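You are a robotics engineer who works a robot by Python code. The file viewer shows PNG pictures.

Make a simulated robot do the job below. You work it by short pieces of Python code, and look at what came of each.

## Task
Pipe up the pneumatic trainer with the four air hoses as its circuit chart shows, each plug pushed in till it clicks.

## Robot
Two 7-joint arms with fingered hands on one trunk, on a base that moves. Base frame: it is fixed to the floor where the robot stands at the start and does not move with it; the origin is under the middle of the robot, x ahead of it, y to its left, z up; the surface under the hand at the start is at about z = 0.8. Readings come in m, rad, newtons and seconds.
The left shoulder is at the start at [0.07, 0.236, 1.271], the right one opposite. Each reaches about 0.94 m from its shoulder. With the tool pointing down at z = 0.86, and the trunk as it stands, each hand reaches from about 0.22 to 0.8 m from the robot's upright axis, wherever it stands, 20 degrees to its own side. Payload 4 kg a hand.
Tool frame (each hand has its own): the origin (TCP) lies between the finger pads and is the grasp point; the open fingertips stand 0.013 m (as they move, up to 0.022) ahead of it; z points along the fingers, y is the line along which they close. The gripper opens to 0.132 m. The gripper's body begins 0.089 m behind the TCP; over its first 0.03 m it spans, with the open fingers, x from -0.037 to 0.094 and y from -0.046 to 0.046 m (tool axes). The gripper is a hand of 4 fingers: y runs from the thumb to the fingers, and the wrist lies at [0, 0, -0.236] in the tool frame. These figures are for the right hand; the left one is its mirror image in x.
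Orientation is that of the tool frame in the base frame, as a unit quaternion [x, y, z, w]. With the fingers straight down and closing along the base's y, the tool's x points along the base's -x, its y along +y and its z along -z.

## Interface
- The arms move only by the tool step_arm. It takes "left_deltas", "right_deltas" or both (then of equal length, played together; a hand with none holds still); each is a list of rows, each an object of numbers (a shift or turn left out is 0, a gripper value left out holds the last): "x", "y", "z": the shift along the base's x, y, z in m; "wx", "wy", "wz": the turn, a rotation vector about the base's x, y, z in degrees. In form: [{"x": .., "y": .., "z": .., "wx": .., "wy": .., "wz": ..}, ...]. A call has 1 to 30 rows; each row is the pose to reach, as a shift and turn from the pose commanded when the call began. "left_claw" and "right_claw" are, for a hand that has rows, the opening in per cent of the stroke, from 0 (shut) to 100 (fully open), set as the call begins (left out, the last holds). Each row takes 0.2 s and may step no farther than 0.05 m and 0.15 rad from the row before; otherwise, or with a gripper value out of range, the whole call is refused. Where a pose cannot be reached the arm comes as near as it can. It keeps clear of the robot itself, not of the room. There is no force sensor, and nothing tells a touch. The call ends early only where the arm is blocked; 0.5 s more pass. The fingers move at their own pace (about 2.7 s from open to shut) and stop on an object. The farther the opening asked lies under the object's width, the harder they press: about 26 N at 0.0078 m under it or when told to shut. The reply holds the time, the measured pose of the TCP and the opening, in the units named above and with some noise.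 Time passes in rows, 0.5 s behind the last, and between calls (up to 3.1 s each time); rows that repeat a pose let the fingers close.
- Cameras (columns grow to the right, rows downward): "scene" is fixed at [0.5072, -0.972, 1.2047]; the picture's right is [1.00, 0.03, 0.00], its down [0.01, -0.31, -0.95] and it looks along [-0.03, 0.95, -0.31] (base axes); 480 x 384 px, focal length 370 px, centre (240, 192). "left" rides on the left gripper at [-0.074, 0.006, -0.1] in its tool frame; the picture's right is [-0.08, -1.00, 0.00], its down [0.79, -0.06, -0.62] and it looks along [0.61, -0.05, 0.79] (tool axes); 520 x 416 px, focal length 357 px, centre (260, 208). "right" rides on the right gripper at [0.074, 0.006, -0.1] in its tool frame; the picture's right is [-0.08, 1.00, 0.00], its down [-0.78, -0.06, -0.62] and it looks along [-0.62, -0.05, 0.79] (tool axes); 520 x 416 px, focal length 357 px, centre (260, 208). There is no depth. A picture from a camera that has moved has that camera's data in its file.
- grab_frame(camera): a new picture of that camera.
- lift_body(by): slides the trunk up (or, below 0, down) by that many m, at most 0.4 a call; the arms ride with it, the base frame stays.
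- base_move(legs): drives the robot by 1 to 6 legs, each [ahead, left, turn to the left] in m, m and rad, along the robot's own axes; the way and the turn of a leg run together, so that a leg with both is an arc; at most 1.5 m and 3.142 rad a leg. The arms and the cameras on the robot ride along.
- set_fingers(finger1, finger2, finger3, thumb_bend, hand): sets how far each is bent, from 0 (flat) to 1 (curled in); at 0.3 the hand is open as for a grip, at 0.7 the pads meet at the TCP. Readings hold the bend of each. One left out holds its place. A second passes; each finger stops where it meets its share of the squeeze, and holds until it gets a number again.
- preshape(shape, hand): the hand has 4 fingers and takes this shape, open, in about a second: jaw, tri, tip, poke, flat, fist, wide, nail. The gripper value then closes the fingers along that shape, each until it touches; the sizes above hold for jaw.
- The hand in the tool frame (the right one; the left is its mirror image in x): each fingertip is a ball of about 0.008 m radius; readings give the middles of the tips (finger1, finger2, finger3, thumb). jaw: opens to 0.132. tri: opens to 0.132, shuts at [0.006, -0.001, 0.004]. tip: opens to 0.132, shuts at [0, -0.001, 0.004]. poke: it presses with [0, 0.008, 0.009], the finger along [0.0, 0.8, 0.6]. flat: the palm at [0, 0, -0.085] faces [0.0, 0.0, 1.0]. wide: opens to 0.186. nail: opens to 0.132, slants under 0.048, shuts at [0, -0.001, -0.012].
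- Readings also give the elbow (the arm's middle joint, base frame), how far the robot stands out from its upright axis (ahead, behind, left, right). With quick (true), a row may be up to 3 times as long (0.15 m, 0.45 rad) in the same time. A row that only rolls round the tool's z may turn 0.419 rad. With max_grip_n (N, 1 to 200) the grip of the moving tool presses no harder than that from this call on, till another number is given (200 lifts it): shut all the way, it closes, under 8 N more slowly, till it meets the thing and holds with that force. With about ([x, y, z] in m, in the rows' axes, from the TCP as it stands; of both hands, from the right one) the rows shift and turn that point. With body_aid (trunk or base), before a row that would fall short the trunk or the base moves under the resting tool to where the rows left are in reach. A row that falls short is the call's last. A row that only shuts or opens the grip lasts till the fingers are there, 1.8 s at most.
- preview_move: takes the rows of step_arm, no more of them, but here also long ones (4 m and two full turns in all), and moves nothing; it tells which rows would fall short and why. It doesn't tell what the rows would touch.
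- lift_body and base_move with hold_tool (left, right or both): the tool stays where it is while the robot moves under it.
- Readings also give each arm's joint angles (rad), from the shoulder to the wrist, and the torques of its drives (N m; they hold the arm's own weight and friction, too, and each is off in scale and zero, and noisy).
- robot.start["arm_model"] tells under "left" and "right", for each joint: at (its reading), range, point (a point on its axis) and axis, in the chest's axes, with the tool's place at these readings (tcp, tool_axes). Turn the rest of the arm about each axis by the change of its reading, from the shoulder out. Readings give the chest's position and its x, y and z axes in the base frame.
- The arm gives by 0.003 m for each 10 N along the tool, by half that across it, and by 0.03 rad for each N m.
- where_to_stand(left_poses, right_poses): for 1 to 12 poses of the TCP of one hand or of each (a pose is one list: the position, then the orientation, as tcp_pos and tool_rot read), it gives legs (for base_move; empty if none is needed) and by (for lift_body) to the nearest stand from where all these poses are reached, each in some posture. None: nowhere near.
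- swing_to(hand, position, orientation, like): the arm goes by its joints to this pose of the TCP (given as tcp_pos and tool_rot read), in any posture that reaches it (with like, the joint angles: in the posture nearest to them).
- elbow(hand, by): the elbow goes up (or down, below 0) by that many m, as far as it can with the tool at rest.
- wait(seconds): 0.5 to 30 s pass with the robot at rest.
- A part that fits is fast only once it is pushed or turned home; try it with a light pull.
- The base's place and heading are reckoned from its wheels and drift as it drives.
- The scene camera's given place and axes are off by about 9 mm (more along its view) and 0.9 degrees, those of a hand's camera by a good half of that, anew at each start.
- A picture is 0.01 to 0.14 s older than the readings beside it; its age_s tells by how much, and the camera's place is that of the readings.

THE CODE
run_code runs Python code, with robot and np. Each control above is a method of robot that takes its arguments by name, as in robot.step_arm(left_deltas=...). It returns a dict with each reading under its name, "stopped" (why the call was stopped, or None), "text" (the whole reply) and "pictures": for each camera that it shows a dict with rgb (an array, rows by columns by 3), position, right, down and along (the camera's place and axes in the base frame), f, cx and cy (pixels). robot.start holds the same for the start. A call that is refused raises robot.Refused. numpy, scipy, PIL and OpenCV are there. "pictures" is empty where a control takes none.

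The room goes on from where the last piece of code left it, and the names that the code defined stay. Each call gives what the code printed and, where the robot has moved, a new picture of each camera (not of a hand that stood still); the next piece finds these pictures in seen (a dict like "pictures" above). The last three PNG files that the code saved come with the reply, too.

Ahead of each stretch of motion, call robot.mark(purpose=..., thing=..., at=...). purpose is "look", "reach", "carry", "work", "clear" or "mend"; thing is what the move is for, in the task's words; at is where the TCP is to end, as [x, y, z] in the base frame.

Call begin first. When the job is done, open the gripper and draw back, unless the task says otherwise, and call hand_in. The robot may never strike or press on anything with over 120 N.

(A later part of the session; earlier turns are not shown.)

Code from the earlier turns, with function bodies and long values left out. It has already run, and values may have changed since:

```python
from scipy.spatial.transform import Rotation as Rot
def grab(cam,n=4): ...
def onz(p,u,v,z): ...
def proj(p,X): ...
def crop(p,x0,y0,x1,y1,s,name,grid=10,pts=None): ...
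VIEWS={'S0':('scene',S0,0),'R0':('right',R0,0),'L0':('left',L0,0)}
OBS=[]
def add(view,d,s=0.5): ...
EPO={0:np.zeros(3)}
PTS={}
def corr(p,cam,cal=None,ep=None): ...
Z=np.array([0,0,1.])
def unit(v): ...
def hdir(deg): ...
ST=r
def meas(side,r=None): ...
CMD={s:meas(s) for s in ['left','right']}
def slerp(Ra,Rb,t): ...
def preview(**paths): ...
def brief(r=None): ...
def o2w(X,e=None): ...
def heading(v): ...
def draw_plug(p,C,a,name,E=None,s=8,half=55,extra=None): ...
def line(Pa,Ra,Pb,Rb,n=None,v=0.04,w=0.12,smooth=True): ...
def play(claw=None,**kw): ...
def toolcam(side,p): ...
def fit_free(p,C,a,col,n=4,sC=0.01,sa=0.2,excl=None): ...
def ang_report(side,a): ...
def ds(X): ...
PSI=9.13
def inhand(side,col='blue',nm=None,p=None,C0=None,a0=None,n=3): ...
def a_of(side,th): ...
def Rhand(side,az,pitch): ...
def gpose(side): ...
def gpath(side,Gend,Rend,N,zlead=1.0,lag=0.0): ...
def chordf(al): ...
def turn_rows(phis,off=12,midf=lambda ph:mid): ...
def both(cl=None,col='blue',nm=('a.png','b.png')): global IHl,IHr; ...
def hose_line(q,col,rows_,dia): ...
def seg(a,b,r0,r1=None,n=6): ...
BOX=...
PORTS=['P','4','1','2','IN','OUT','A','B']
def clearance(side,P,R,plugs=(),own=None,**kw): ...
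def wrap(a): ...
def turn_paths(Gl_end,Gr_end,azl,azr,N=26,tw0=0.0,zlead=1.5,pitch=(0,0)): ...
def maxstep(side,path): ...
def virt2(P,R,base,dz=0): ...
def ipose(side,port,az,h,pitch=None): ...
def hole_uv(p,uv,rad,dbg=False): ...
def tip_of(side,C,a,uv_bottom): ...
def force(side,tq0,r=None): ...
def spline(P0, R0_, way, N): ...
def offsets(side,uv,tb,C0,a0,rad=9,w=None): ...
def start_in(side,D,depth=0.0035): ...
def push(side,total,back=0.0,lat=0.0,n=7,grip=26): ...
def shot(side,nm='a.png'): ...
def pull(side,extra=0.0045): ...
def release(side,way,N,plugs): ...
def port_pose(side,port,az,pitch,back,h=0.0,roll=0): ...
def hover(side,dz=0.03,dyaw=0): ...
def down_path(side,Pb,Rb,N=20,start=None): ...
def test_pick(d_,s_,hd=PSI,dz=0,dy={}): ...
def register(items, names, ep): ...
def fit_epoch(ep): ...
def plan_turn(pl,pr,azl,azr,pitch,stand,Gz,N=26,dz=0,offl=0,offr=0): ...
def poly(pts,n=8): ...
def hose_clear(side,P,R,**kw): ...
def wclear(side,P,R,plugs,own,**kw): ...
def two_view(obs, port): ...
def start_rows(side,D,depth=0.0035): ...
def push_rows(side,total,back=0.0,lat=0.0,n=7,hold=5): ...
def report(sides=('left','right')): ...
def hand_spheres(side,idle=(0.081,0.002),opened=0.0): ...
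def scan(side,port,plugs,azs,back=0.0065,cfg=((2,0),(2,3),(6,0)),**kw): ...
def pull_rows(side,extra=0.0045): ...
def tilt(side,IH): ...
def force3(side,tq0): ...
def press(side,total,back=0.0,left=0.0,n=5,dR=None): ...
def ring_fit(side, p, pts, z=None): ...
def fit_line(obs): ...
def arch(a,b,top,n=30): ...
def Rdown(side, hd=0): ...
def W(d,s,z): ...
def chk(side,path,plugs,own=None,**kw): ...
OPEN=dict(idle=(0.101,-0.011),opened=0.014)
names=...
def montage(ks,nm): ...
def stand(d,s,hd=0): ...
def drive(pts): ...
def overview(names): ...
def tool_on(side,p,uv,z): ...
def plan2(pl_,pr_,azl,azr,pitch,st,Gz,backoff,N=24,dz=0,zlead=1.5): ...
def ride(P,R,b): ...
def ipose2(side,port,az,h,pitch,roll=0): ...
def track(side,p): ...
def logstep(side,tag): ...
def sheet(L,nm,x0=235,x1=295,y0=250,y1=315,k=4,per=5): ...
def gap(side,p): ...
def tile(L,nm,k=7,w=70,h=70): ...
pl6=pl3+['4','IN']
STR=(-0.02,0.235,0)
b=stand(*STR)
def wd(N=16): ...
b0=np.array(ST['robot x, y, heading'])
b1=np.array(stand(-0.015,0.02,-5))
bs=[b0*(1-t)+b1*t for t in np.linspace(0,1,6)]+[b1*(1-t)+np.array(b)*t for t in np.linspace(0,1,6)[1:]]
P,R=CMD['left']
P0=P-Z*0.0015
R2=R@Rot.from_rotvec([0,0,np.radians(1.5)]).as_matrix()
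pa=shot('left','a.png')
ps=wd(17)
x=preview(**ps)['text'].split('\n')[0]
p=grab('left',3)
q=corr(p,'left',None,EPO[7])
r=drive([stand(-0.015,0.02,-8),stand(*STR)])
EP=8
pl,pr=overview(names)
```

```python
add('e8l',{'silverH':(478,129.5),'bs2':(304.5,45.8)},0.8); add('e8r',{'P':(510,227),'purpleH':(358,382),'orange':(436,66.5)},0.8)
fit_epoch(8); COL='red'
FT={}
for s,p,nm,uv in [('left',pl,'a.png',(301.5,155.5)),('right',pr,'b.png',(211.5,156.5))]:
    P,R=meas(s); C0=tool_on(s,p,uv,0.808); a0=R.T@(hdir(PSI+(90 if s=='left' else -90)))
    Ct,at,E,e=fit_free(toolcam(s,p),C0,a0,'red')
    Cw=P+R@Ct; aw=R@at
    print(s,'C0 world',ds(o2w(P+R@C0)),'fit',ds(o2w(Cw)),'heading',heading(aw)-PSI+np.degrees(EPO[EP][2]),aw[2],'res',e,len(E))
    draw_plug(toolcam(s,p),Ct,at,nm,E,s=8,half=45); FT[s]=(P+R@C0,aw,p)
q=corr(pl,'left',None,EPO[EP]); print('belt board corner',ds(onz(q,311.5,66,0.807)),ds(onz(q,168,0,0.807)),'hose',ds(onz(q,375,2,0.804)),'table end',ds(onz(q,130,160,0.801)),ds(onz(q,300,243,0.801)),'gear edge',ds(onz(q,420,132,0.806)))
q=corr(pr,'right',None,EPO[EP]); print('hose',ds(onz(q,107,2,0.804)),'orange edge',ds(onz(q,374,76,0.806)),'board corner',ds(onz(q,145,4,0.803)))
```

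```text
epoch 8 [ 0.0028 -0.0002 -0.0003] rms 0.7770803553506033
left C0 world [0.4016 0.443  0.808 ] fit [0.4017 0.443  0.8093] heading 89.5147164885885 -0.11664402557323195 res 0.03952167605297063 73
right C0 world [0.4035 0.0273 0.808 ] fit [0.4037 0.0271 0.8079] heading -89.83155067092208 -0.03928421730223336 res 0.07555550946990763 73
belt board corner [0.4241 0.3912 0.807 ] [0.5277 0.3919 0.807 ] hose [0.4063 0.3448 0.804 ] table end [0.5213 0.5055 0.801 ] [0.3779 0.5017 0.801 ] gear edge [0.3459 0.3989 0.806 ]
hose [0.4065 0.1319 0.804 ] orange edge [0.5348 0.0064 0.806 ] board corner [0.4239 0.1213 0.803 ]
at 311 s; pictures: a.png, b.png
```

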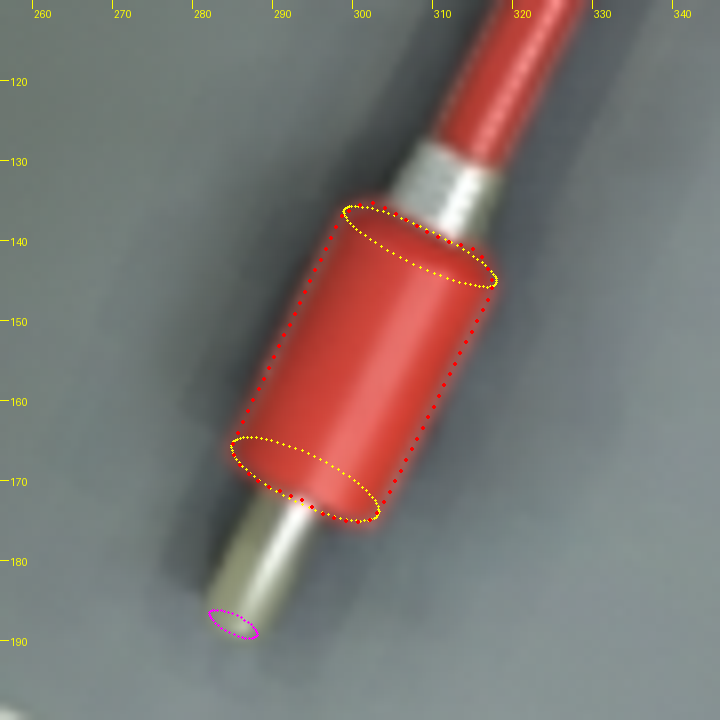

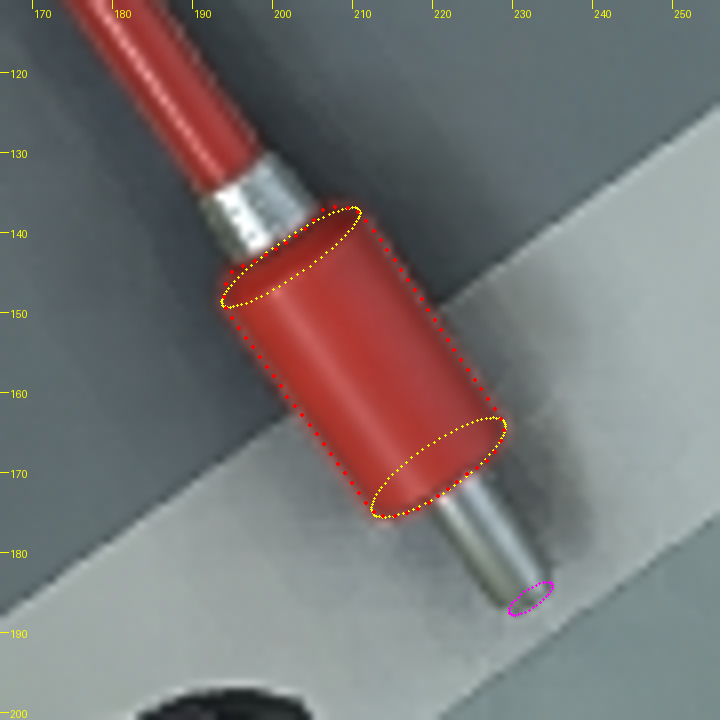

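```python
ps={}
for s in ['left','right']:
    Cw,aw,_=FT[s]; R=Rdown(s,-0.3 if s=='left' else 0.2); sg=1 if s=='left' else -1
    Pn=Cw-R@np.array([sg*0.0062,-0.0015,-0.0072]); Pn[2]=0.8065
    P0,R0_=CMD[s]
    ps[s]=spline(P0,R0_,[(np.array([*Pn[:2],0.85]),R),(Pn,R)],12); print(s,Pn,maxstep(s,ps[s]))
x=preview(**ps)['text'].split('\n')[0]; print(x)
if 'every row' in x:
    robot.mark(purpose='reach',thing='red hose (P to 1)',at=[*map(float,ps['right'][-1][0][:2]),0.801])
    r=play(**ps,max_grip_n=7); brief()
    for s,nm in [('left','a.png'),('right','b.png')]:
        sg=1 if s=='left' else -1
        p=grab(s,4); Ct,at,E,e=fit_free(toolcam(s,p),np.array([sg*0.0062,-0.0015,-0.0015]),a_of(s,0),'red'); print(s,Ct,ang_report(s,at),e,len(E),'z',(meas(s)[0]+meas(s)[1]@Ct)[2],ST[s+'_fingertips']); draw_plug(toolcam(s,p),Ct,at,nm,E,s=6,half=70); FT[s]=(Ct,at,p)
```

```text
left [0.3257 0.4955 0.8065] (np.float64(0.013), np.float64(0.078))
right [0.3917 0.0976 0.8065] (np.float64(0.014), np.float64(0.089))
every row is in reach
t 314.8 base [-0.0539, 0.2392, 0.154] trunk [-0.814, 0.126]
left [0.3276 0.4959 0.8067] err mm [1.9 0.4 0.2] deg [0.15 0.17 0.07] w 0.0289 q [ 1.18  0.73 -1.77  1.85 -1.2  -0.4   2.65] elb [0.2  0.73 1.23]
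right [0.3912 0.0961 0.8048] err mm [-0.5 -1.5 -1.7] deg [0.   0.   0.06] w 0.0289 q [ 1.05  0.77 -1.58  1.83 -1.28 -0.45  2.55] elb [ 0.31 -0.17  1.2 ]
left [ 0.0072 -0.0007 -0.0017] lean 0.6 side -0.2 0.044739352158686074 110 z 0.8083936843384824 [[-0.0239, 0.1013, -0.0105], [-0.0003, 0.0227, -0.0106], [0.0231, 0.1028, -0.0119], [0.0, -0.0234, -0.0128]]
right [-0.0046 -0.0009 -0.0031] lean 0.7 side -0.4 0.044931610441970804 112 z 0.8078787001106468 [[0.023, 0.1035, -0.0118], [0.0007, 0.0228, -0.011], [-0.0238, 0.1025, -0.0115], [-0.0003, -0.0247, -0.0117]]
at 315 s; pictures: scene, right, left, a.png, b.png
```

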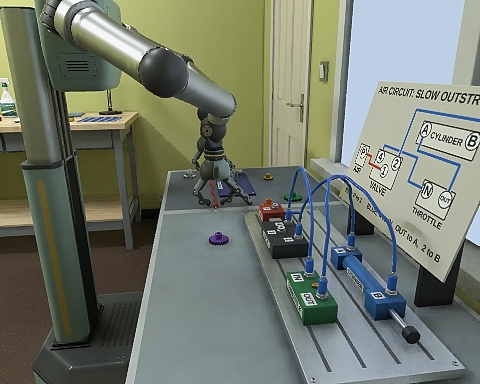

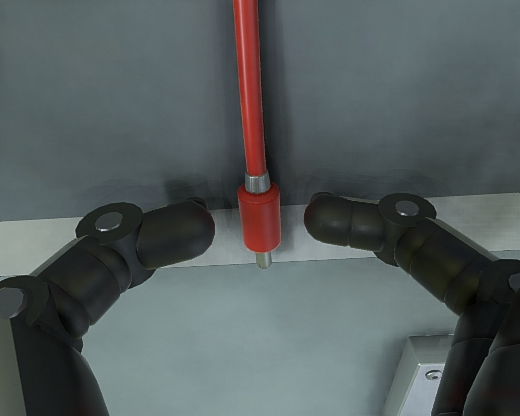

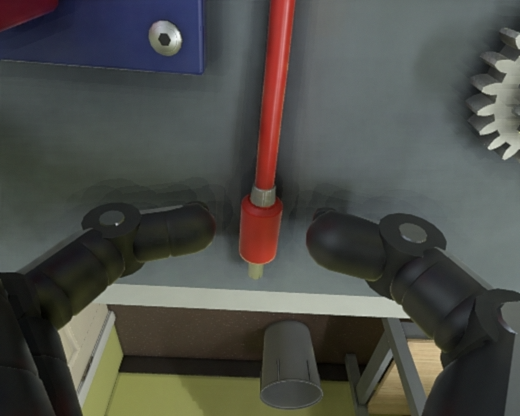

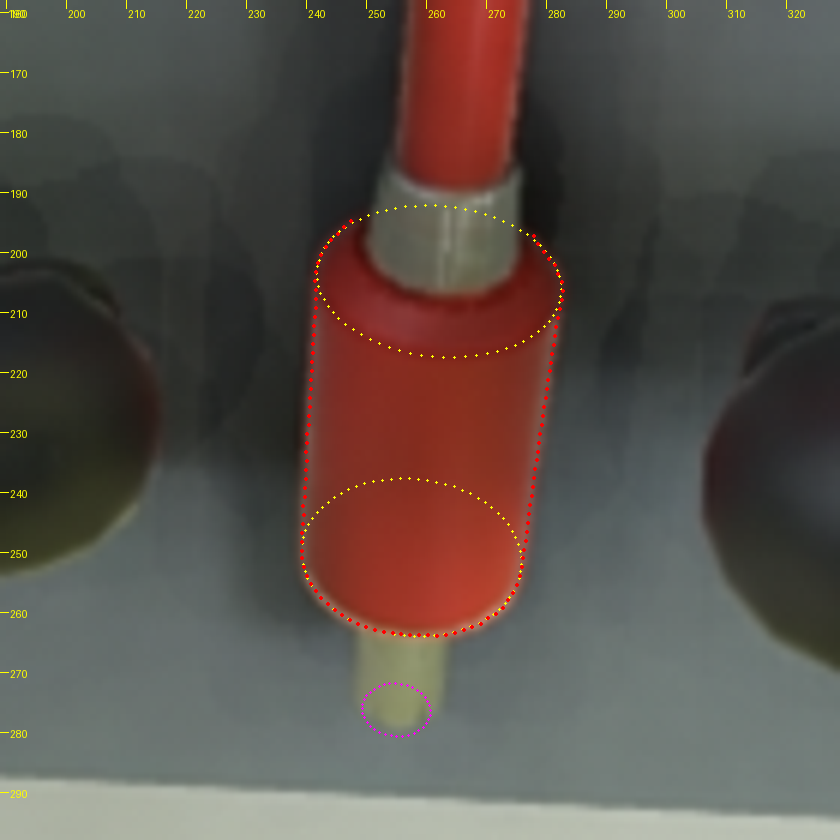

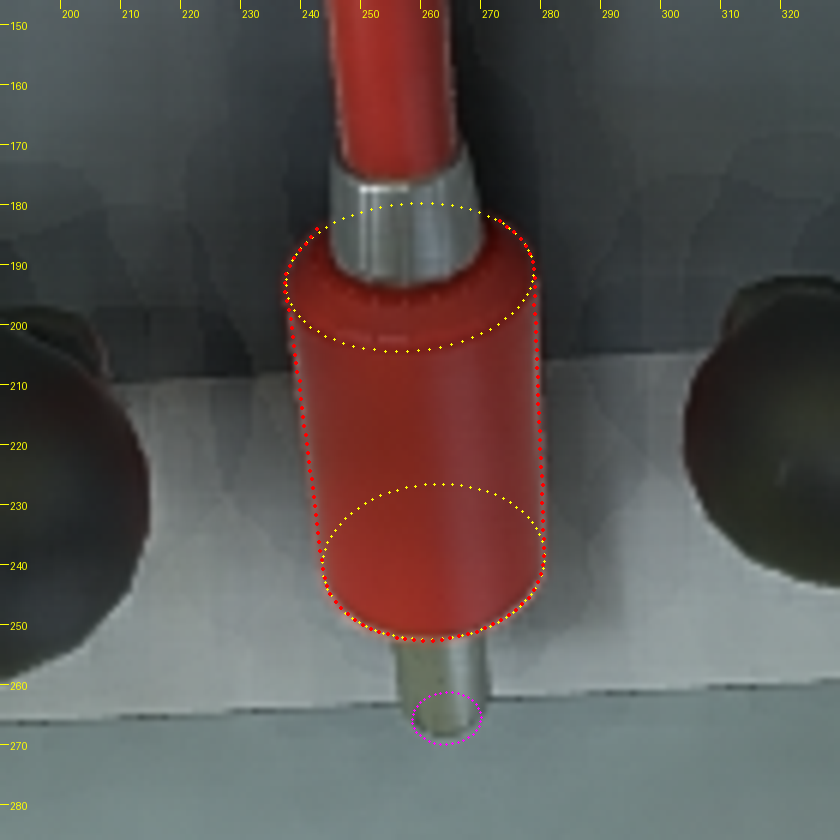

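```python
Pn={}
for s,tg in [('left',(0.0062,-0.0015,-0.0072)),('right',(-0.0070,-0.0015,-0.0072))]:
    P,R=CMD[s]; Pn[s]=(P+R@(FT[s][0]-np.array(tg)),R); print(s,Pn[s][0])
r=play(left=[Pn['left']]*2,right=[Pn['right']]*2,max_grip_n=7)
r=play(claw={'left':0,'right':0},max_grip_n=7,left=[Pn['left']]*6,right=[Pn['right']]*6); print(r['left_gripper_width'],r['right_gripper_width'])
Vo=hdir(PSI+90-np.degrees(EPO[EP][2])); Uo=hdir(PSI-np.degrees(EPO[EP][2]))
if min(r['left_gripper_width'],r['right_gripper_width'])>0.003:
    robot.mark(purpose='carry',thing='red hose (P to 1)',at=(Pn['right'][0]+Z*0.024).tolist())
    r=play(**{s:[(Pn[s][0]+Z*z-Uo*d+Vo*v*(-1 if s=='left' else 1),Pn[s][1]) for z,d,v in [(0.006,0,0),(0.014,0.001,0.0003),(0.024,0.004,0.0006)]] for s in Pn},max_grip_n=7)
brief()
IHl=inhand('left','red','a.png',C0=np.array([0.0062,-0.0028,-0.007]),a0=a_of('left',0),n=4)
IHr=inhand('right','red','b.png',C0=np.array([-0.007,-0.0028,-0.007]),a0=a_of('right',0),n=4)
```

```text
left [0.3263 0.4966 0.801 ]
right [0.3919 0.1001 0.8024]
0.0056 0.0067
t 319.3 base [-0.0539, 0.2392, 0.154] trunk [-0.814, 0.126]
left [0.3234 0.4946 0.8255] err mm [ 0.9 -0.8  0.5] deg [0.15 0.17 0.07] w 0.0055 q [ 1.21  0.74 -1.75  1.9  -1.25 -0.39  2.69] elb [0.19 0.73 1.23]
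right [0.3871 0.0985 0.8261] err mm [-0.7 -1.5 -0.3] deg [-0.17  0.15  0.06] w 0.0067 q [ 1.1   0.78 -1.59  1.89 -1.33 -0.43  2.62] elb [ 0.32 -0.17  1.21]
left C [ 0.0058 -0.0027 -0.0069] lean 1.5 side -0.4 res 0.06 49 px [265.9 236.2] tip px [260.5 283.9]
right C [-0.0068 -0.0032 -0.0065] lean 2.0 side -0.6 res 0.09 46 px [254.3 228.3] tip px [258.9 275.3]
at 319 s; pictures: scene, right, left, a.png, b.png
```

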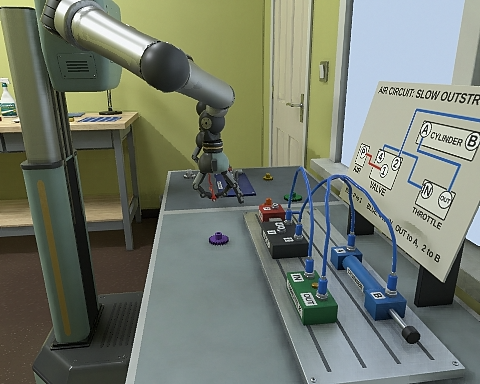

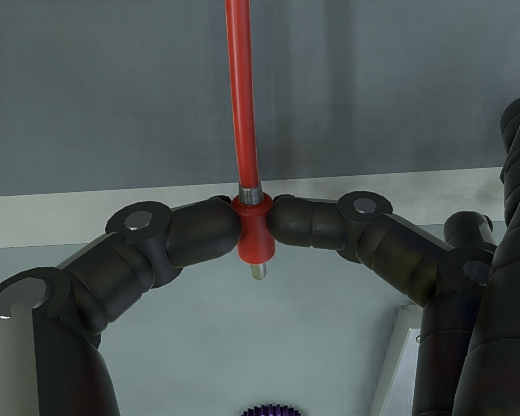

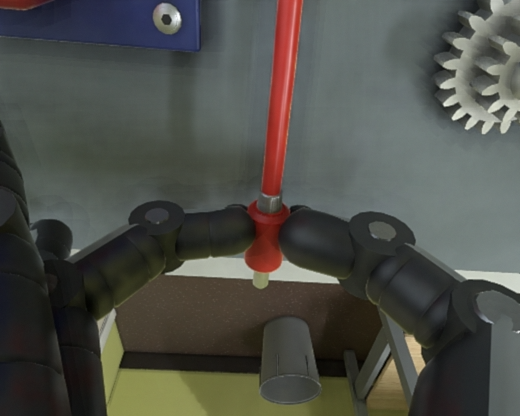

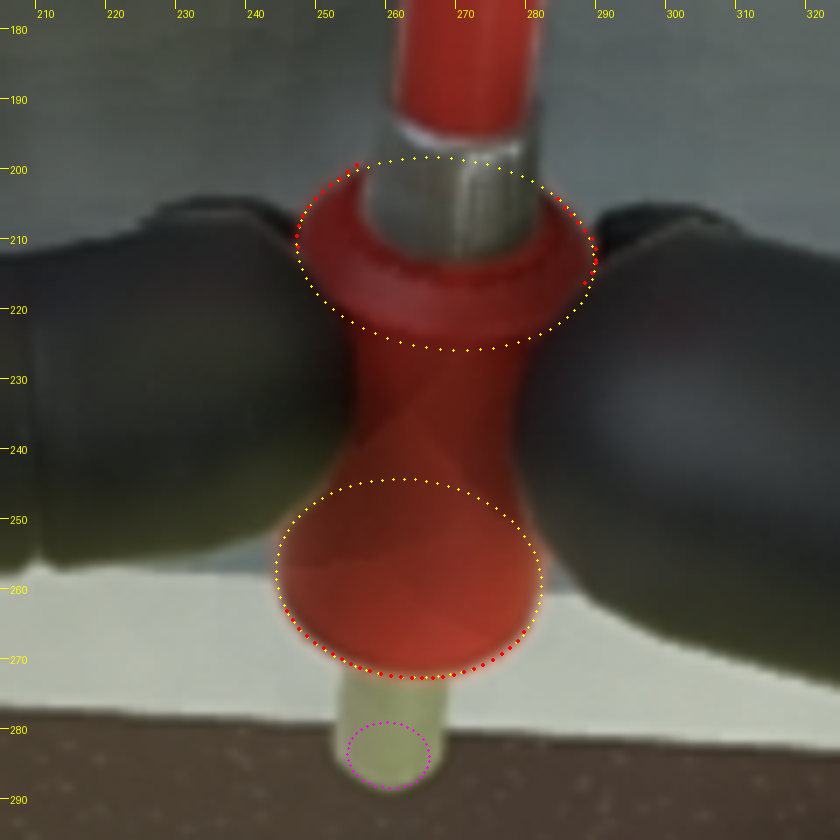

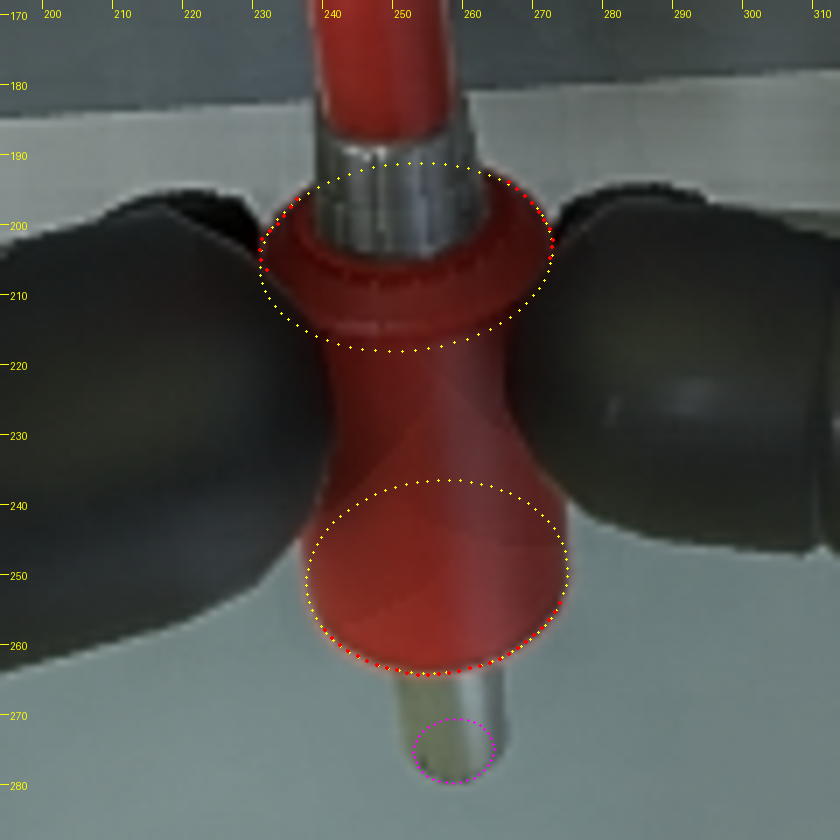

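```python
def seat(side,port,az,pitch,roll=0,h=-0.0145): return ipose2(side,port,az,h,pitch,roll)
for idl in [(0.078,0.003),(0.09,-0.003),(0.101,-0.011)]:
    print('idle',idl)
    for pt,ro in [(2,0),(3,1.5),(4,2),(5,3)]:
        print('  R p%d r%.1f'%(pt,ro),' '.join('%d:%.1f(%s)'%(az,1000*c[0],c[1]) for az in [-50,-45,-40,-35,-30,-25,-20,-10,0] for c in [wclear('right',*seat('right','1',az,pt,ro),pl6,'1',idle=idl,opened=0.012 if idl[0]>0.1 else 0)]))
    print('  L',' '.join('%d:%.1f(%s)'%(az,1000*c[0],c[1]) for az in [-60,-50,-40,-30,-20] for c in [wclear('left',*seat('left','P',az,2),pl6,'P',idle=idl,opened=0.012 if idl[0]>0.1 else 0)]))
def hh(a,b_,**kw):
    A=hand_spheres('left',**kw); B=hand_spheres('right',**kw); XA=A[:,:3]@a[1].T+a[0]; XB=B[:,:3]@b_[1].T+b_[0]
    return round(float((np.linalg.norm(XA[:,None]-XB[None],axis=2)-A[:,3:4]-B[:,3][None]).min()),3)
for azr in [-40,-35,-30,-20]:
    print(azr,[(azl,hh(seat('left','P',azl,2),seat('right','1',azr,4,2),opened=0.014)) for azl in [-60,-55,-50,-45,-40,-30]])
```

```text
idle (0.078, 0.003)
  R p2 r0.0 -50:-0.8(4) -45:2.5(4) -40:5.9(4) -35:3.7(box0) -30:1.5(box0) -25:-0.4(box0) -20:-0.8(box0) -10:-1.1(box0) 0:-0.9(box0)
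  R p3 r1.5 -50:-1.7(4) -45:1.5(4) -40:4.9(4) -35:4.6(box0) -30:2.7(box0) -25:1.3(box0) -20:1.1(box0) -10:1.0(box0) 0:1.1(box0)
  R p4 r2.0 -50:-2.3(4) -45:1.0(4) -40:4.4(4) -35:4.9(box0) -30:3.1(box0) -25:1.9(box0) -20:1.8(box0) -10:2.0(box0) 0:2.0(box0)
  R p5 r3.0 -50:-3.0(4) -45:0.3(4) -40:3.6(4) -35:5.6(box0) -30:4.1(box0) -25:3.1(box0) -20:3.1(box0) -10:3.4(box0) 0:3.5(box0)
  L -60:18.3(box1) -50:18.3(box1) -40:18.3(box1) -30:18.3(box1) -20:18.3(box1)
idle (0.09, -0.003)
  R p2 r0.0 -50:-0.8(4) -45:2.5(4) -40:5.9(4) -35:8.8(4) -30:11.4(box0) -25:8.6(box0) -20:5.5(box0) -10:1.9(box0) 0:0.4(box0)
  R p3 r1.5 -50:-1.7(4) -45:1.5(4) -40:4.9(4) -35:7.8(4) -30:10.7(4) -25:9.4(box0) -20:6.6(box0) -10:3.5(box0) 0:2.4(box0)
  R p4 r2.0 -50:-2.3(4) -45:1.0(4) -40:4.4(4) -35:7.3(4) -30:10.1(4) -25:9.8(box0) -20:7.0(box0) -10:4.3(box0) 0:3.4(box0)
  R p5 r3.0 -50:-3.0(4) -45:0.3(4) -40:3.6(4) -35:6.6(4) -30:9.3(4) -25:10.5(box0) -20:8.0(box0) -10:5.6(box0) 0:5.0(box0)
  L -60:18.3(box1) -50:18.3(box1) -40:18.3(box1) -30:18.3(box1) -20:18.3(box1)
idle (0.101, -0.011)
  R p2 r0.0 -50:-10.0(4) -45:-6.9(4) -40:-3.3(4) -35:0.5(4) -30:4.4(4) -25:8.3(4) -20:12.2(4) -10:9.4(box0) 0:5.8(box0)
  R p3 r1.5 -50:-10.9(4) -45:-7.9(4) -40:-4.3(4) -35:-0.4(4) -30:3.6(4) -25:7.5(4) -20:11.5(4) -10:10.4(box0) 0:7.1(box0)
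  R p4 r2.0 -50:-11.3(4) -45:-8.4(4) -40:-4.8(4) -35:-1.0(4) -30:3.0(4) -25:7.0(4) -20:10.9(4) -10:10.9(box0) 0:7.9(box0)
  R p5 r3.0 -50:-11.9(4) -45:-9.2(4) -40:-5.6(4) -35:-1.7(4) -30:2.3(4) -25:6.3(4) -20:10.3(4) -10:11.8(box0) 0:9.1(box0)
  L -60:19.2(box1) -50:18.8(box1) -40:18.4(box1) -30:18.3(box1) -20:18.7(box1)
-40 [(-60, 0.034), (-55, 0.03), (-50, 0.024), (-45, 0.019), (-40, 0.014), (-30, 0.006)]
-35 [(-60, 0.043), (-55, 0.039), (-50, 0.033), (-45, 0.028), (-40, 0.023), (-30, 0.015)]
-30 [(-60, 0.05), (-55, 0.046), (-50, 0.042), (-45, 0.037), (-40, 0.033), (-30, 0.024)]
-20 [(-60, 0.052), (-55, 0.048), (-50, 0.044), (-45, 0.04), (-40, 0.036), (-30, 0.029)]
at 319 s; pictures: none, as the robot has not moved
```

```python
for st in [(-0.015,0.10,-30),(-0.015,0.06,-25),(-0.015,0.0,-20),(-0.015,0.15,-33)]:
    ps,p2,b=plan2('P','1',-40,-34,(2,3.5),st,0.96,0.10,N=26)
    print(st,[l[:170] for l in preview(**p2)['text'].split('\n') if 'fingertips' not in l],{s:maxstep(s,ps[s]) for s in ps})
    print('   ends',[ds(o2w(ps[s][-1][0])).round(3).tolist() for s in ps],'hh',min(hh(a_,b_) for a_,b_ in zip(ps['left'],ps['right'])))
```

```text
(-0.015, 0.1, -30) ['every row is in reach'] {'left': (np.float64(0.012), np.float64(0.105)), 'right': (np.float64(0.015), np.float64(0.122))}
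   ends [[0.505, 0.324, 0.966], [0.562, 0.179, 0.966]] hh 0.032
(-0.015, 0.06, -25) ['every row is in reach'] {'left': (np.float64(0.012), np.float64(0.103)), 'right': (np.float64(0.014), np.float64(0.124))}
   ends [[0.493, 0.306, 0.966], [0.537, 0.157, 0.966]] hh 0.032
(-0.015, 0.0, -20) ['every row is in reach'] {'left': (np.float64(0.012), np.float64(0.1)), 'right': (np.float64(0.013), np.float64(0.126))}
   ends [[0.476, 0.31, 0.966], [0.506, 0.157, 0.966]] hh 0.032
(-0.015, 0.15, -33) ['every row is in reach'] {'left': (np.float64(0.013), np.float64(0.107)), 'right': (np.float64(0.016), np.float64(0.121))}
   ends [[0.527, 0.314, 0.966], [0.591, 0.173, 0.966]] hh 0.032
at 319 s; pictures: scene
```

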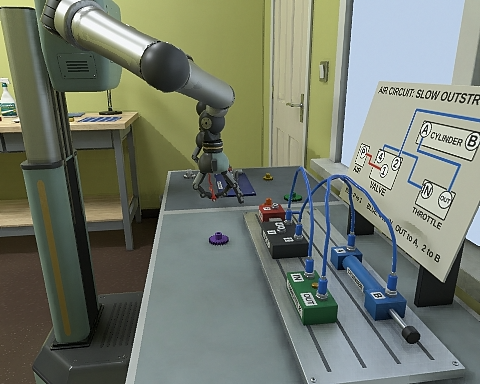

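```python
BOX+= [(0.423,0.565,0.12,0.392,0.809),(0.44,0.55,0.14,0.385,0.875),(0.30,0.35,0.363,0.413,0.83)]
STP=(-0.04,0.03,-23)
ps,p2,b=plan2('P','1',-40,-34,(2,3.5),STP,0.96,0.10,N=26,zlead=1.8)
print([l[:170] for l in preview(**p2)['text'].split('\n') if 'fingertips' not in l],{s:maxstep(s,ps[s]) for s in ps})
for s in ps: chk(s,ps[s],pl6,idle=(0.09,-0.003))
b0=np.array(ST['robot x, y, heading']); bs=[b0*(1-t)+np.array(b)*t for t in np.linspace(0,1,10)]
for s,port,az,pt,ro in [('left','P',-40,2,0),('right','1',-34,3.5,1.5)]:
    sw=[ride(*ps[s][-1],x) for x in bs]; sw+=line(*sw[-1],*ipose2(s,port,az,0.011,pt,ro),n=6); chk(s,sw,pl6,port)
    print([ds(o2w(x[0])).round(3).tolist() for x in sw[::3]])
```

```text
['every row is in reach'] {'left': (np.float64(0.013), np.float64(0.102)), 'right': (np.float64(0.015), np.float64(0.125))}
left solid 21 22 23 24 26 35 47 56 62 66 69 73 76 79 80 79 78 77 77 77 78 74 69 65 62 60
left hose 597 601 606 611 618 625 632 639 646 652 657 659 652 644 634 623 612 601 590 579 569 559 549 541 535 530 (np.float64(0.013), np.float64(0.102))
right solid 27 37 47 56 66 76 87 89 88 87 84 81 79 73 67 62 62 61 54 52 52 53 55 57 59 60
right hose 256 255 254 253 252 252 251 251 252 252 254 256 258 259 261 263 266 270 275 282 289 296 303 310 315 319 (np.float64(0.015), np.float64(0.125))
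left solid 60 59 59 59 59 59 64 87 116 108 100 87 71 57 47 39
left hose 530 488 447 405 363 321 281 244 207 175 164 147 129 111 98 90 (np.float64(0.21), np.float64(1.908))
[[0.506, 0.322, 0.966], [0.503, 0.182, 0.966], [0.49, 0.042, 0.966], [0.469, -0.098, 0.966], [0.515, -0.117, 0.934], [0.561, -0.137, 0.903]]
right solid 60 60 61 80 93 98 103 107 110 111 99 80 57 37 20 11
right hose 326 281 237 196 159 130 114 115 111 107 96 79 59 38 21 13 (np.float64(0.242), np.float64(2.184))
[[0.545, 0.172, 0.966], [0.521, 0.028, 0.966], [0.488, -0.114, 0.966], [0.446, -0.252, 0.966], [0.493, -0.271, 0.935], [0.539, -0.29, 0.904]]
at 319 s; pictures: scene
```

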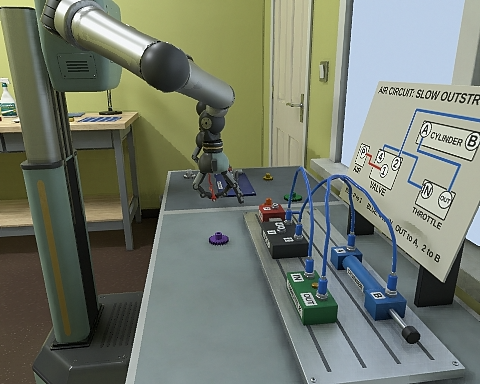

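```python
robot.mark(purpose='carry',thing='red hose (P to 1)',at=ps['right'][-1][0].tolist())
r=play(**ps,max_grip_n=9); brief()
IHl=inhand('left','red','a.png',C0=IHl[0],a0=IHl[1],n=4)
IHr=inhand('right','red','b.png',C0=IHr[0],a0=IHr[1],n=4)
```

```text
t 325.7 base [-0.0539, 0.2392, 0.154] trunk [-0.814, 0.126]
left [0.4476 0.3995 0.9661] err mm [2.2 0.5 0.6] deg [0.03 0.11 0.39] w 0.005 q [ 0.44  0.7  -1.64  1.94  1.18 -0.31  2.03] elb [0.06 0.7  1.08]
right [0.507  0.2554 0.9646] err mm [-0.8 -1.  -1.7] deg [-0.07 -0.01 -0.09] w 0.0054 q [ 0.06  0.13 -1.05  1.7   1.25 -0.19  1.56] elb [0.09 0.   0.99]
left C [ 0.0055 -0.0031 -0.0062] lean 2.7 side 0.3 res 0.07 47 px [267.3 234.3] tip px [261.  280.8]
right C [-0.0063 -0.0036 -0.0058] lean 2.2 side -0.7 res 0.07 47 px [253.2 225.9] tip px [257.7 272.9]
at 326 s; pictures: scene, right, left, a.png, b.png
```

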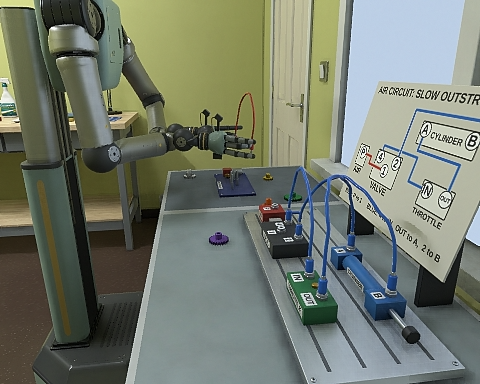

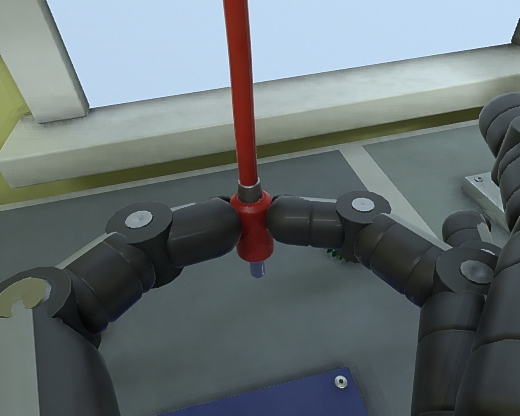

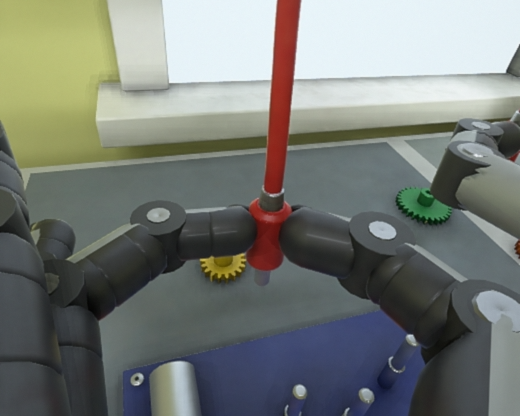

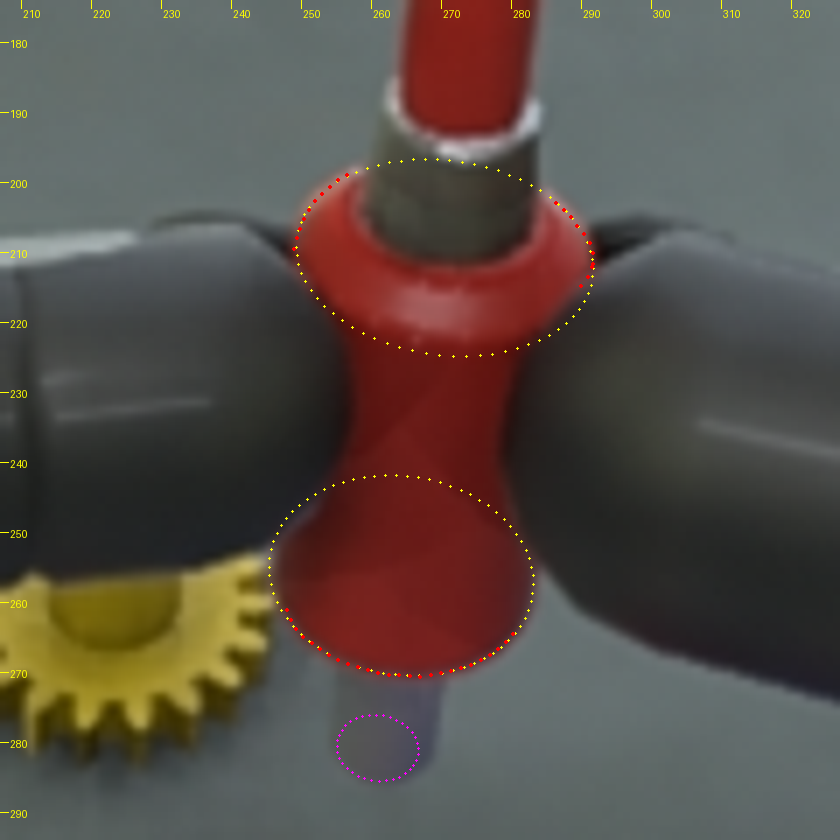

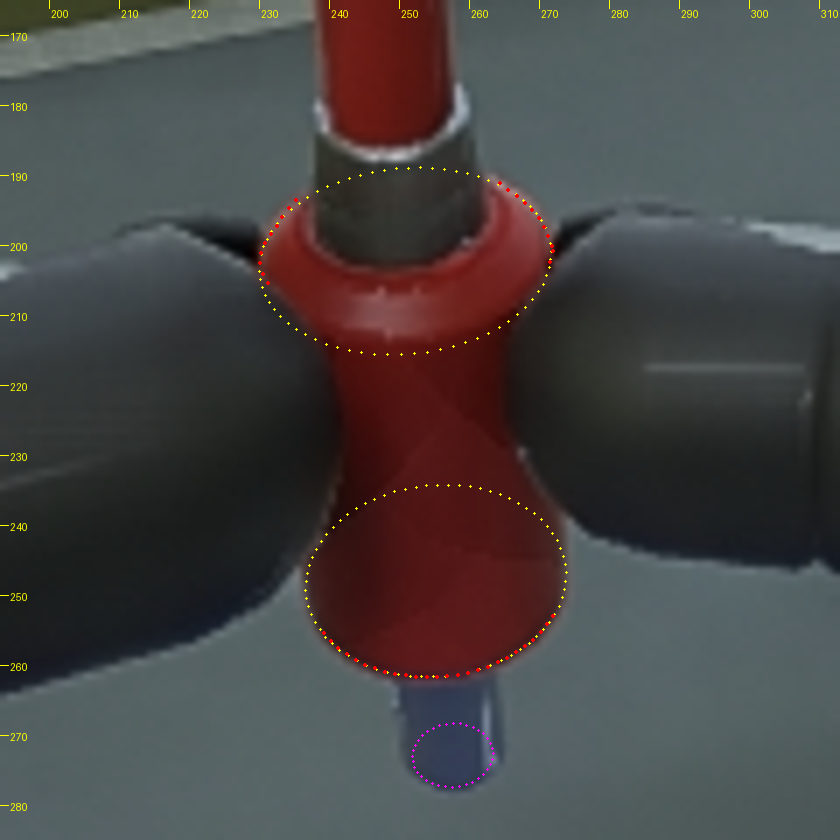

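```python
robot.mark(purpose='carry',thing='red hose (P to 1)',at=W(0.446,-0.252,0.966).tolist())
r=drive([stand(*STP)])
EP=9; EPO[9]=EPO[8].copy()
pl,pr=overview(list(PORTS)+['scr1','scr2','scr3','scr4','chartLL','chartLR','purpleH','orange'])
```

```text
t 327.8 base [-0.0495, 0.022, -0.238] trunk [-0.813, 0.127]
left [ 0.477  -0.0219  0.9644] err mm [0. 0. 0.] deg [0. 0. 0.] w 0.005 q [ 0.44  0.7  -1.64  1.94  1.18 -0.31  2.03] elb [0.24 0.4  1.08]
right [ 0.4785 -0.1771  0.966 ] err mm [0. 0. 0.] deg [0. 0. 0.] w 0.0054 q [ 0.06  0.13 -1.05  1.7   1.25 -0.19  1.56] elb [-0.01 -0.25  0.99]
base ds [-0.0426  0.029   0.    ] -22.786232055216892
left {'P': array([209.4, 243.1]), '4': array([306.7, 186.7]), '1': array([362.1, 186.6]), '2': array([366.7, 158.6]), 'IN': array([462. , 130.7]), 'OUT': array([486.4, 118. ]), 'A': array([341.2, 109.5]), 'B': array([412.1,  86.5]), 'scr1': array([187.9, 406.6]), 'scr2': array([ 72.2, 218.1]), 'scr4': array([424.1,  91.8]), 'chartLL': array([140.5, 110.3]), 'chartLR': array([391.9,  53.3]), 'purpleH': array([444.3, 382.2]), 'orange': array([ 18.1, 356.9])}
right {'P': array([  6.9, 326.1]), '4': array([165.6, 236.1]), '1': array([235.2, 231.1]), '2': array([261.6, 188.7]), 'IN': array([408.5, 135.6]), 'OUT': array([451.2, 113.1]), 'A': array([263.7, 121.8]), 'B': array([369.7,  79.2]), 'scr4': array([404.8,  78.7]), 'chartLL': array([  5.3, 155. ]), 'chartLR': array([350.4,  40.4])}
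at 329 s; pictures: scene, right, left, a.png, b.png
```

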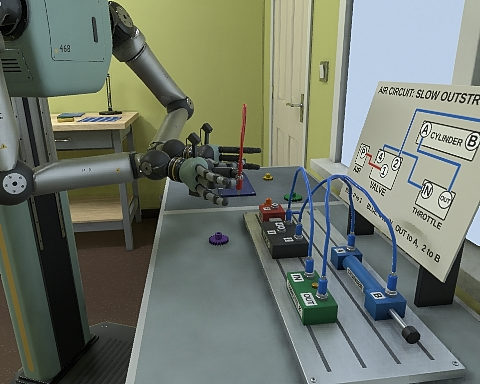

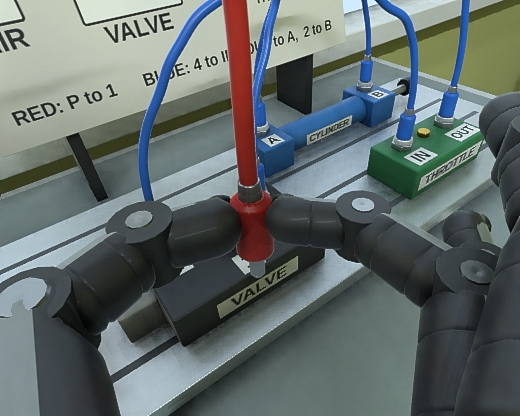

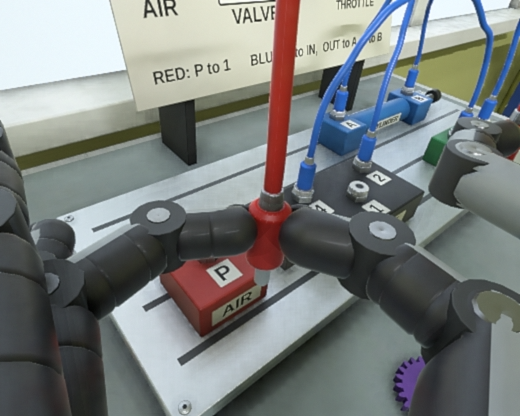

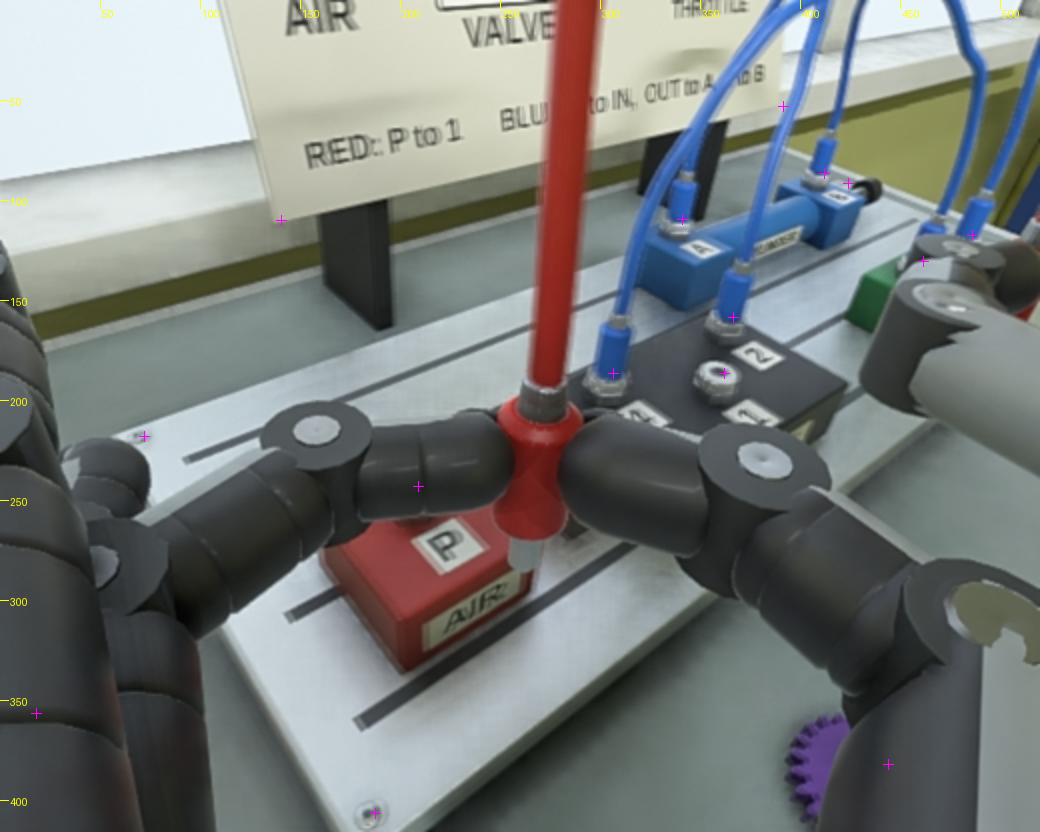

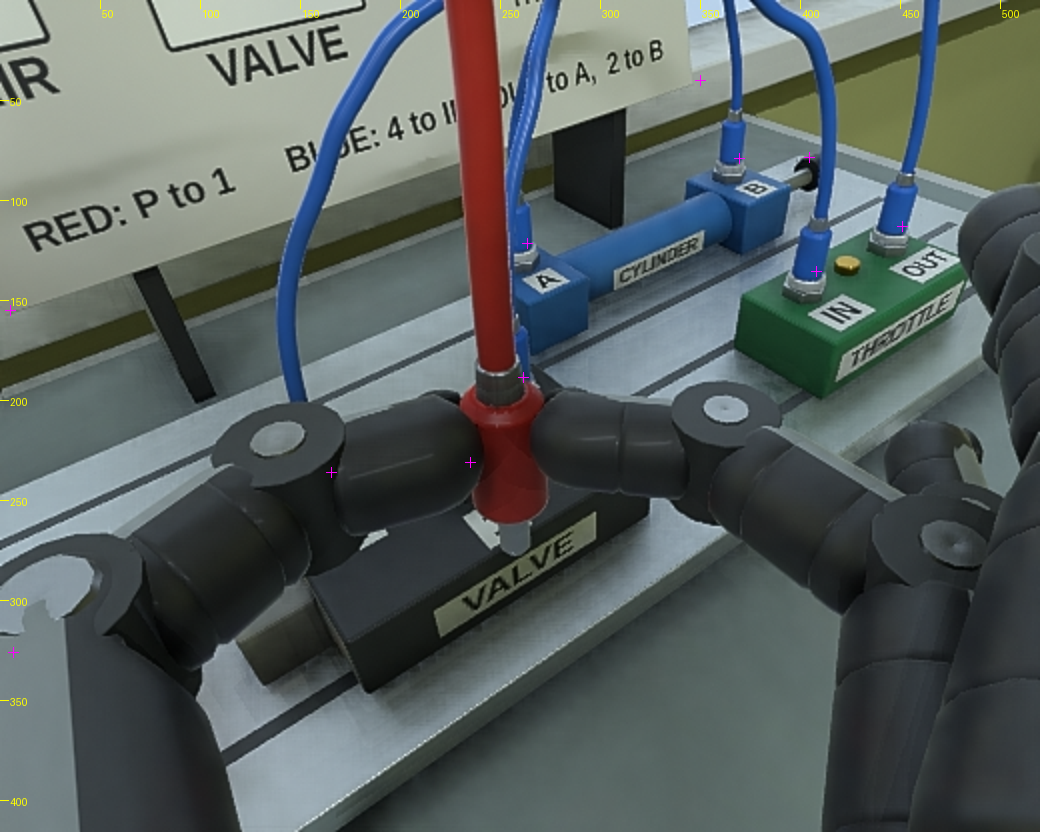

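```python
pl=grab('left',4); pr=grab('right',4); VIEWS['e9l']=('left',pl,9); VIEWS['e9r']=('right',pr,9)
print(hole_uv(pl,(359,186),4.5))
crop(pl,280,60,440,220,6,'a.png'); crop(pr,340,50,470,170,7,'b.png'); crop(pl,160,380,220,416,8,'c.png')
```

```text
(np.float64(360.6500392088525), np.float64(178.4225407336412), np.float64(37.50653594771242))
at 329 s; pictures: a.png, b.png, c.png
```

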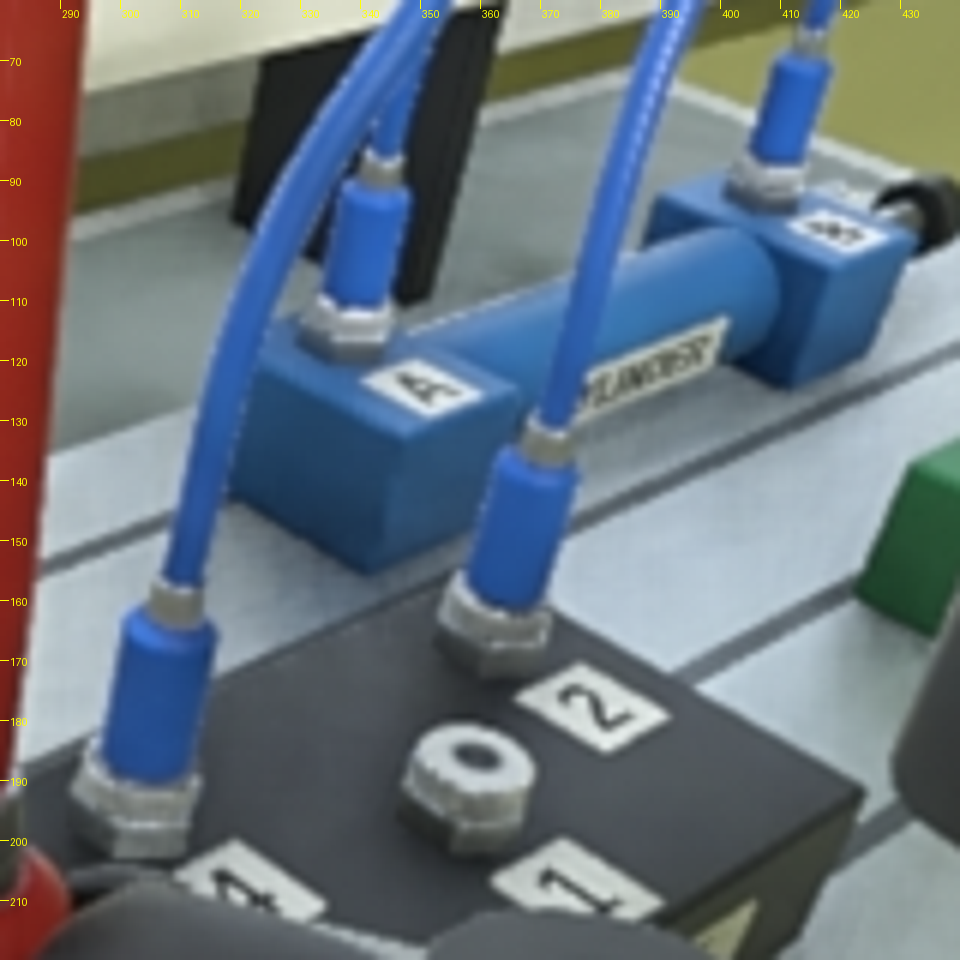

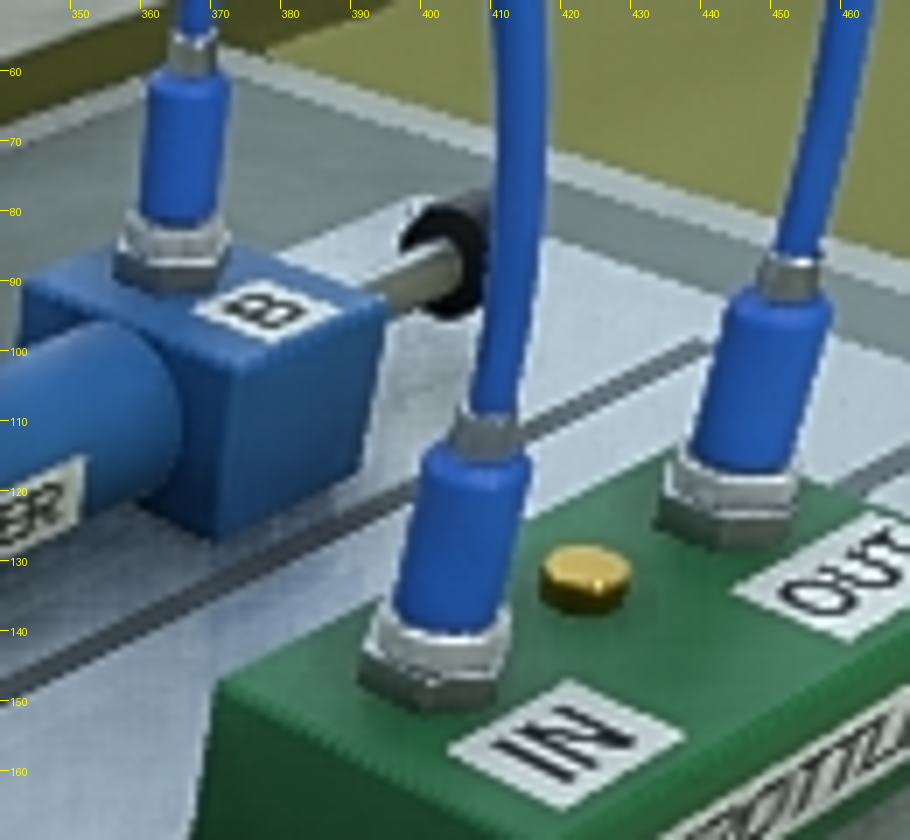

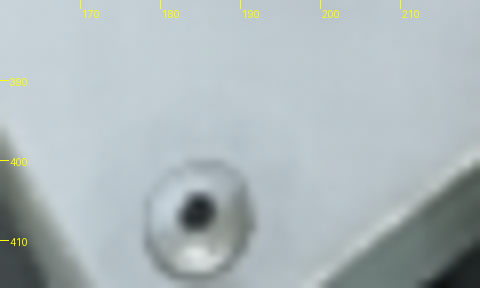

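```python
add('e9l',{'1':(359.3,186),'scr1':(184.7,406.5)},0.6); add('e9l',{'4':(303.8,187),'2':(363.5,158.5),'A':(338.5,109.5),'B':(409,86)},1.2)
add('e9r',{'IN':(403.3,137.5),'OUT':(445,114.8),'B':(365,80.5)},1.2)
fit_epoch(9)
for o in OBS:
    if o[0] in ('e9l','e9r'): print(o[0],o[1],(proj(corr(VIEWS[o[0]][1],VIEWS[o[0]][0],None,EPO[9]),PTS[o[1]])-[o[2],o[3]]).round(1))
ps={}
for s,port,az,pt,ro in [('left','P',-40,2.7,0),('right','1',-34,3.2,1.2)]:
    P,R=ipose2(s,port,az,0.011,pt,ro); P0,R0_=CMD[s]
    ps[s]=spline(P0,R0_,[(P0+(P-P0)*np.array([0.8,0.8,0.55]),slerp(R0_,R,0.8)),(P,R)],8); chk(s,ps[s],pl6,port)
x=preview(**ps)['text'].split('\n')[0]; print(x)
if 'every row' in x and np.abs(EPO[9]-EPO[8]).max()<0.015:
    robot.mark(purpose='carry',thing='red hose (P to 1)',at=ps['right'][-1][0].tolist())
    r=play(**ps,max_grip_n=12); brief()
    IHl=inhand('left','red',None,C0=IHl[0],a0=IHl[1],n=4); tilt('left',IHl)
    IHr=inhand('right','red',None,C0=IHr[0],a0=IHr[1],n=4); tilt('right',IHr)
    crop(IHl[2],200,185,330,365,6,'a.png'); crop(IHr[2],190,180,320,360,6,'b.png')
```

```text
epoch 9 [ 0.0028  0.0016 -0.0071] rms 0.9129442513400762
e9l 1 [-0.5  0.2]
e9l scr1 [-0.2  0.3]
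e9l 4 [-0.4 -0.5]
e9l 2 [-0.1 -0.2]
e9l A [-0.3 -0.1]
e9l B [-0.1  0.4]
e9r IN [ 1.3 -2.4]
e9r OUT [ 2.  -2.3]
e9r B [ 1.1 -1.5]
left solid 101 93 84 73 64 55 47 41
left hose 161 146 131 117 107 99 94 91 (np.float64(0.019), np.float64(0.002))
right solid 99 82 63 45 30 21 15 12
right hose 95 78 61 44 32 22 16 14 (np.float64(0.02), np.float64(0.004))
every row is in reach
t 330.7 base [-0.0495, 0.0216, -0.238] trunk [-0.813, 0.127]
left [ 0.5729 -0.0463  0.9029] err mm [ 0.6 -3.5  0.5] deg [0.06 0.14 0.03] w 0.0049 q [ 0.52  0.57 -1.55  1.52  0.97 -0.26  2.33] elb [0.27 0.35 1.06]
right [ 0.5766 -0.2015  0.9041] err mm [ 0.6 -2.6  0.8] deg [ 0.07 -0.08 -0.16] w 0.0049 q [ 0.24  0.01 -0.93  1.22  1.06 -0.13  1.83] elb [ 0.07 -0.22  1.  ]
left C [ 0.0057 -0.0032 -0.0059] lean 4.3 side -0.5 res 0.19 43 px [267.3 234. ] tip px [261.9 279.1]
pitch 2.9 roll -0.0 stem fwd 1.5 left -0.5
right C [-0.0063 -0.0038 -0.0057] lean 2.3 side -0.3 res 0.04 47 px [252.4 225.9] tip px [257.4 272.7]
pitch 3.2 roll 1.1 stem fwd -0.9 left -0.8
at 331 s; pictures: scene, right, left, a.png, b.png
```

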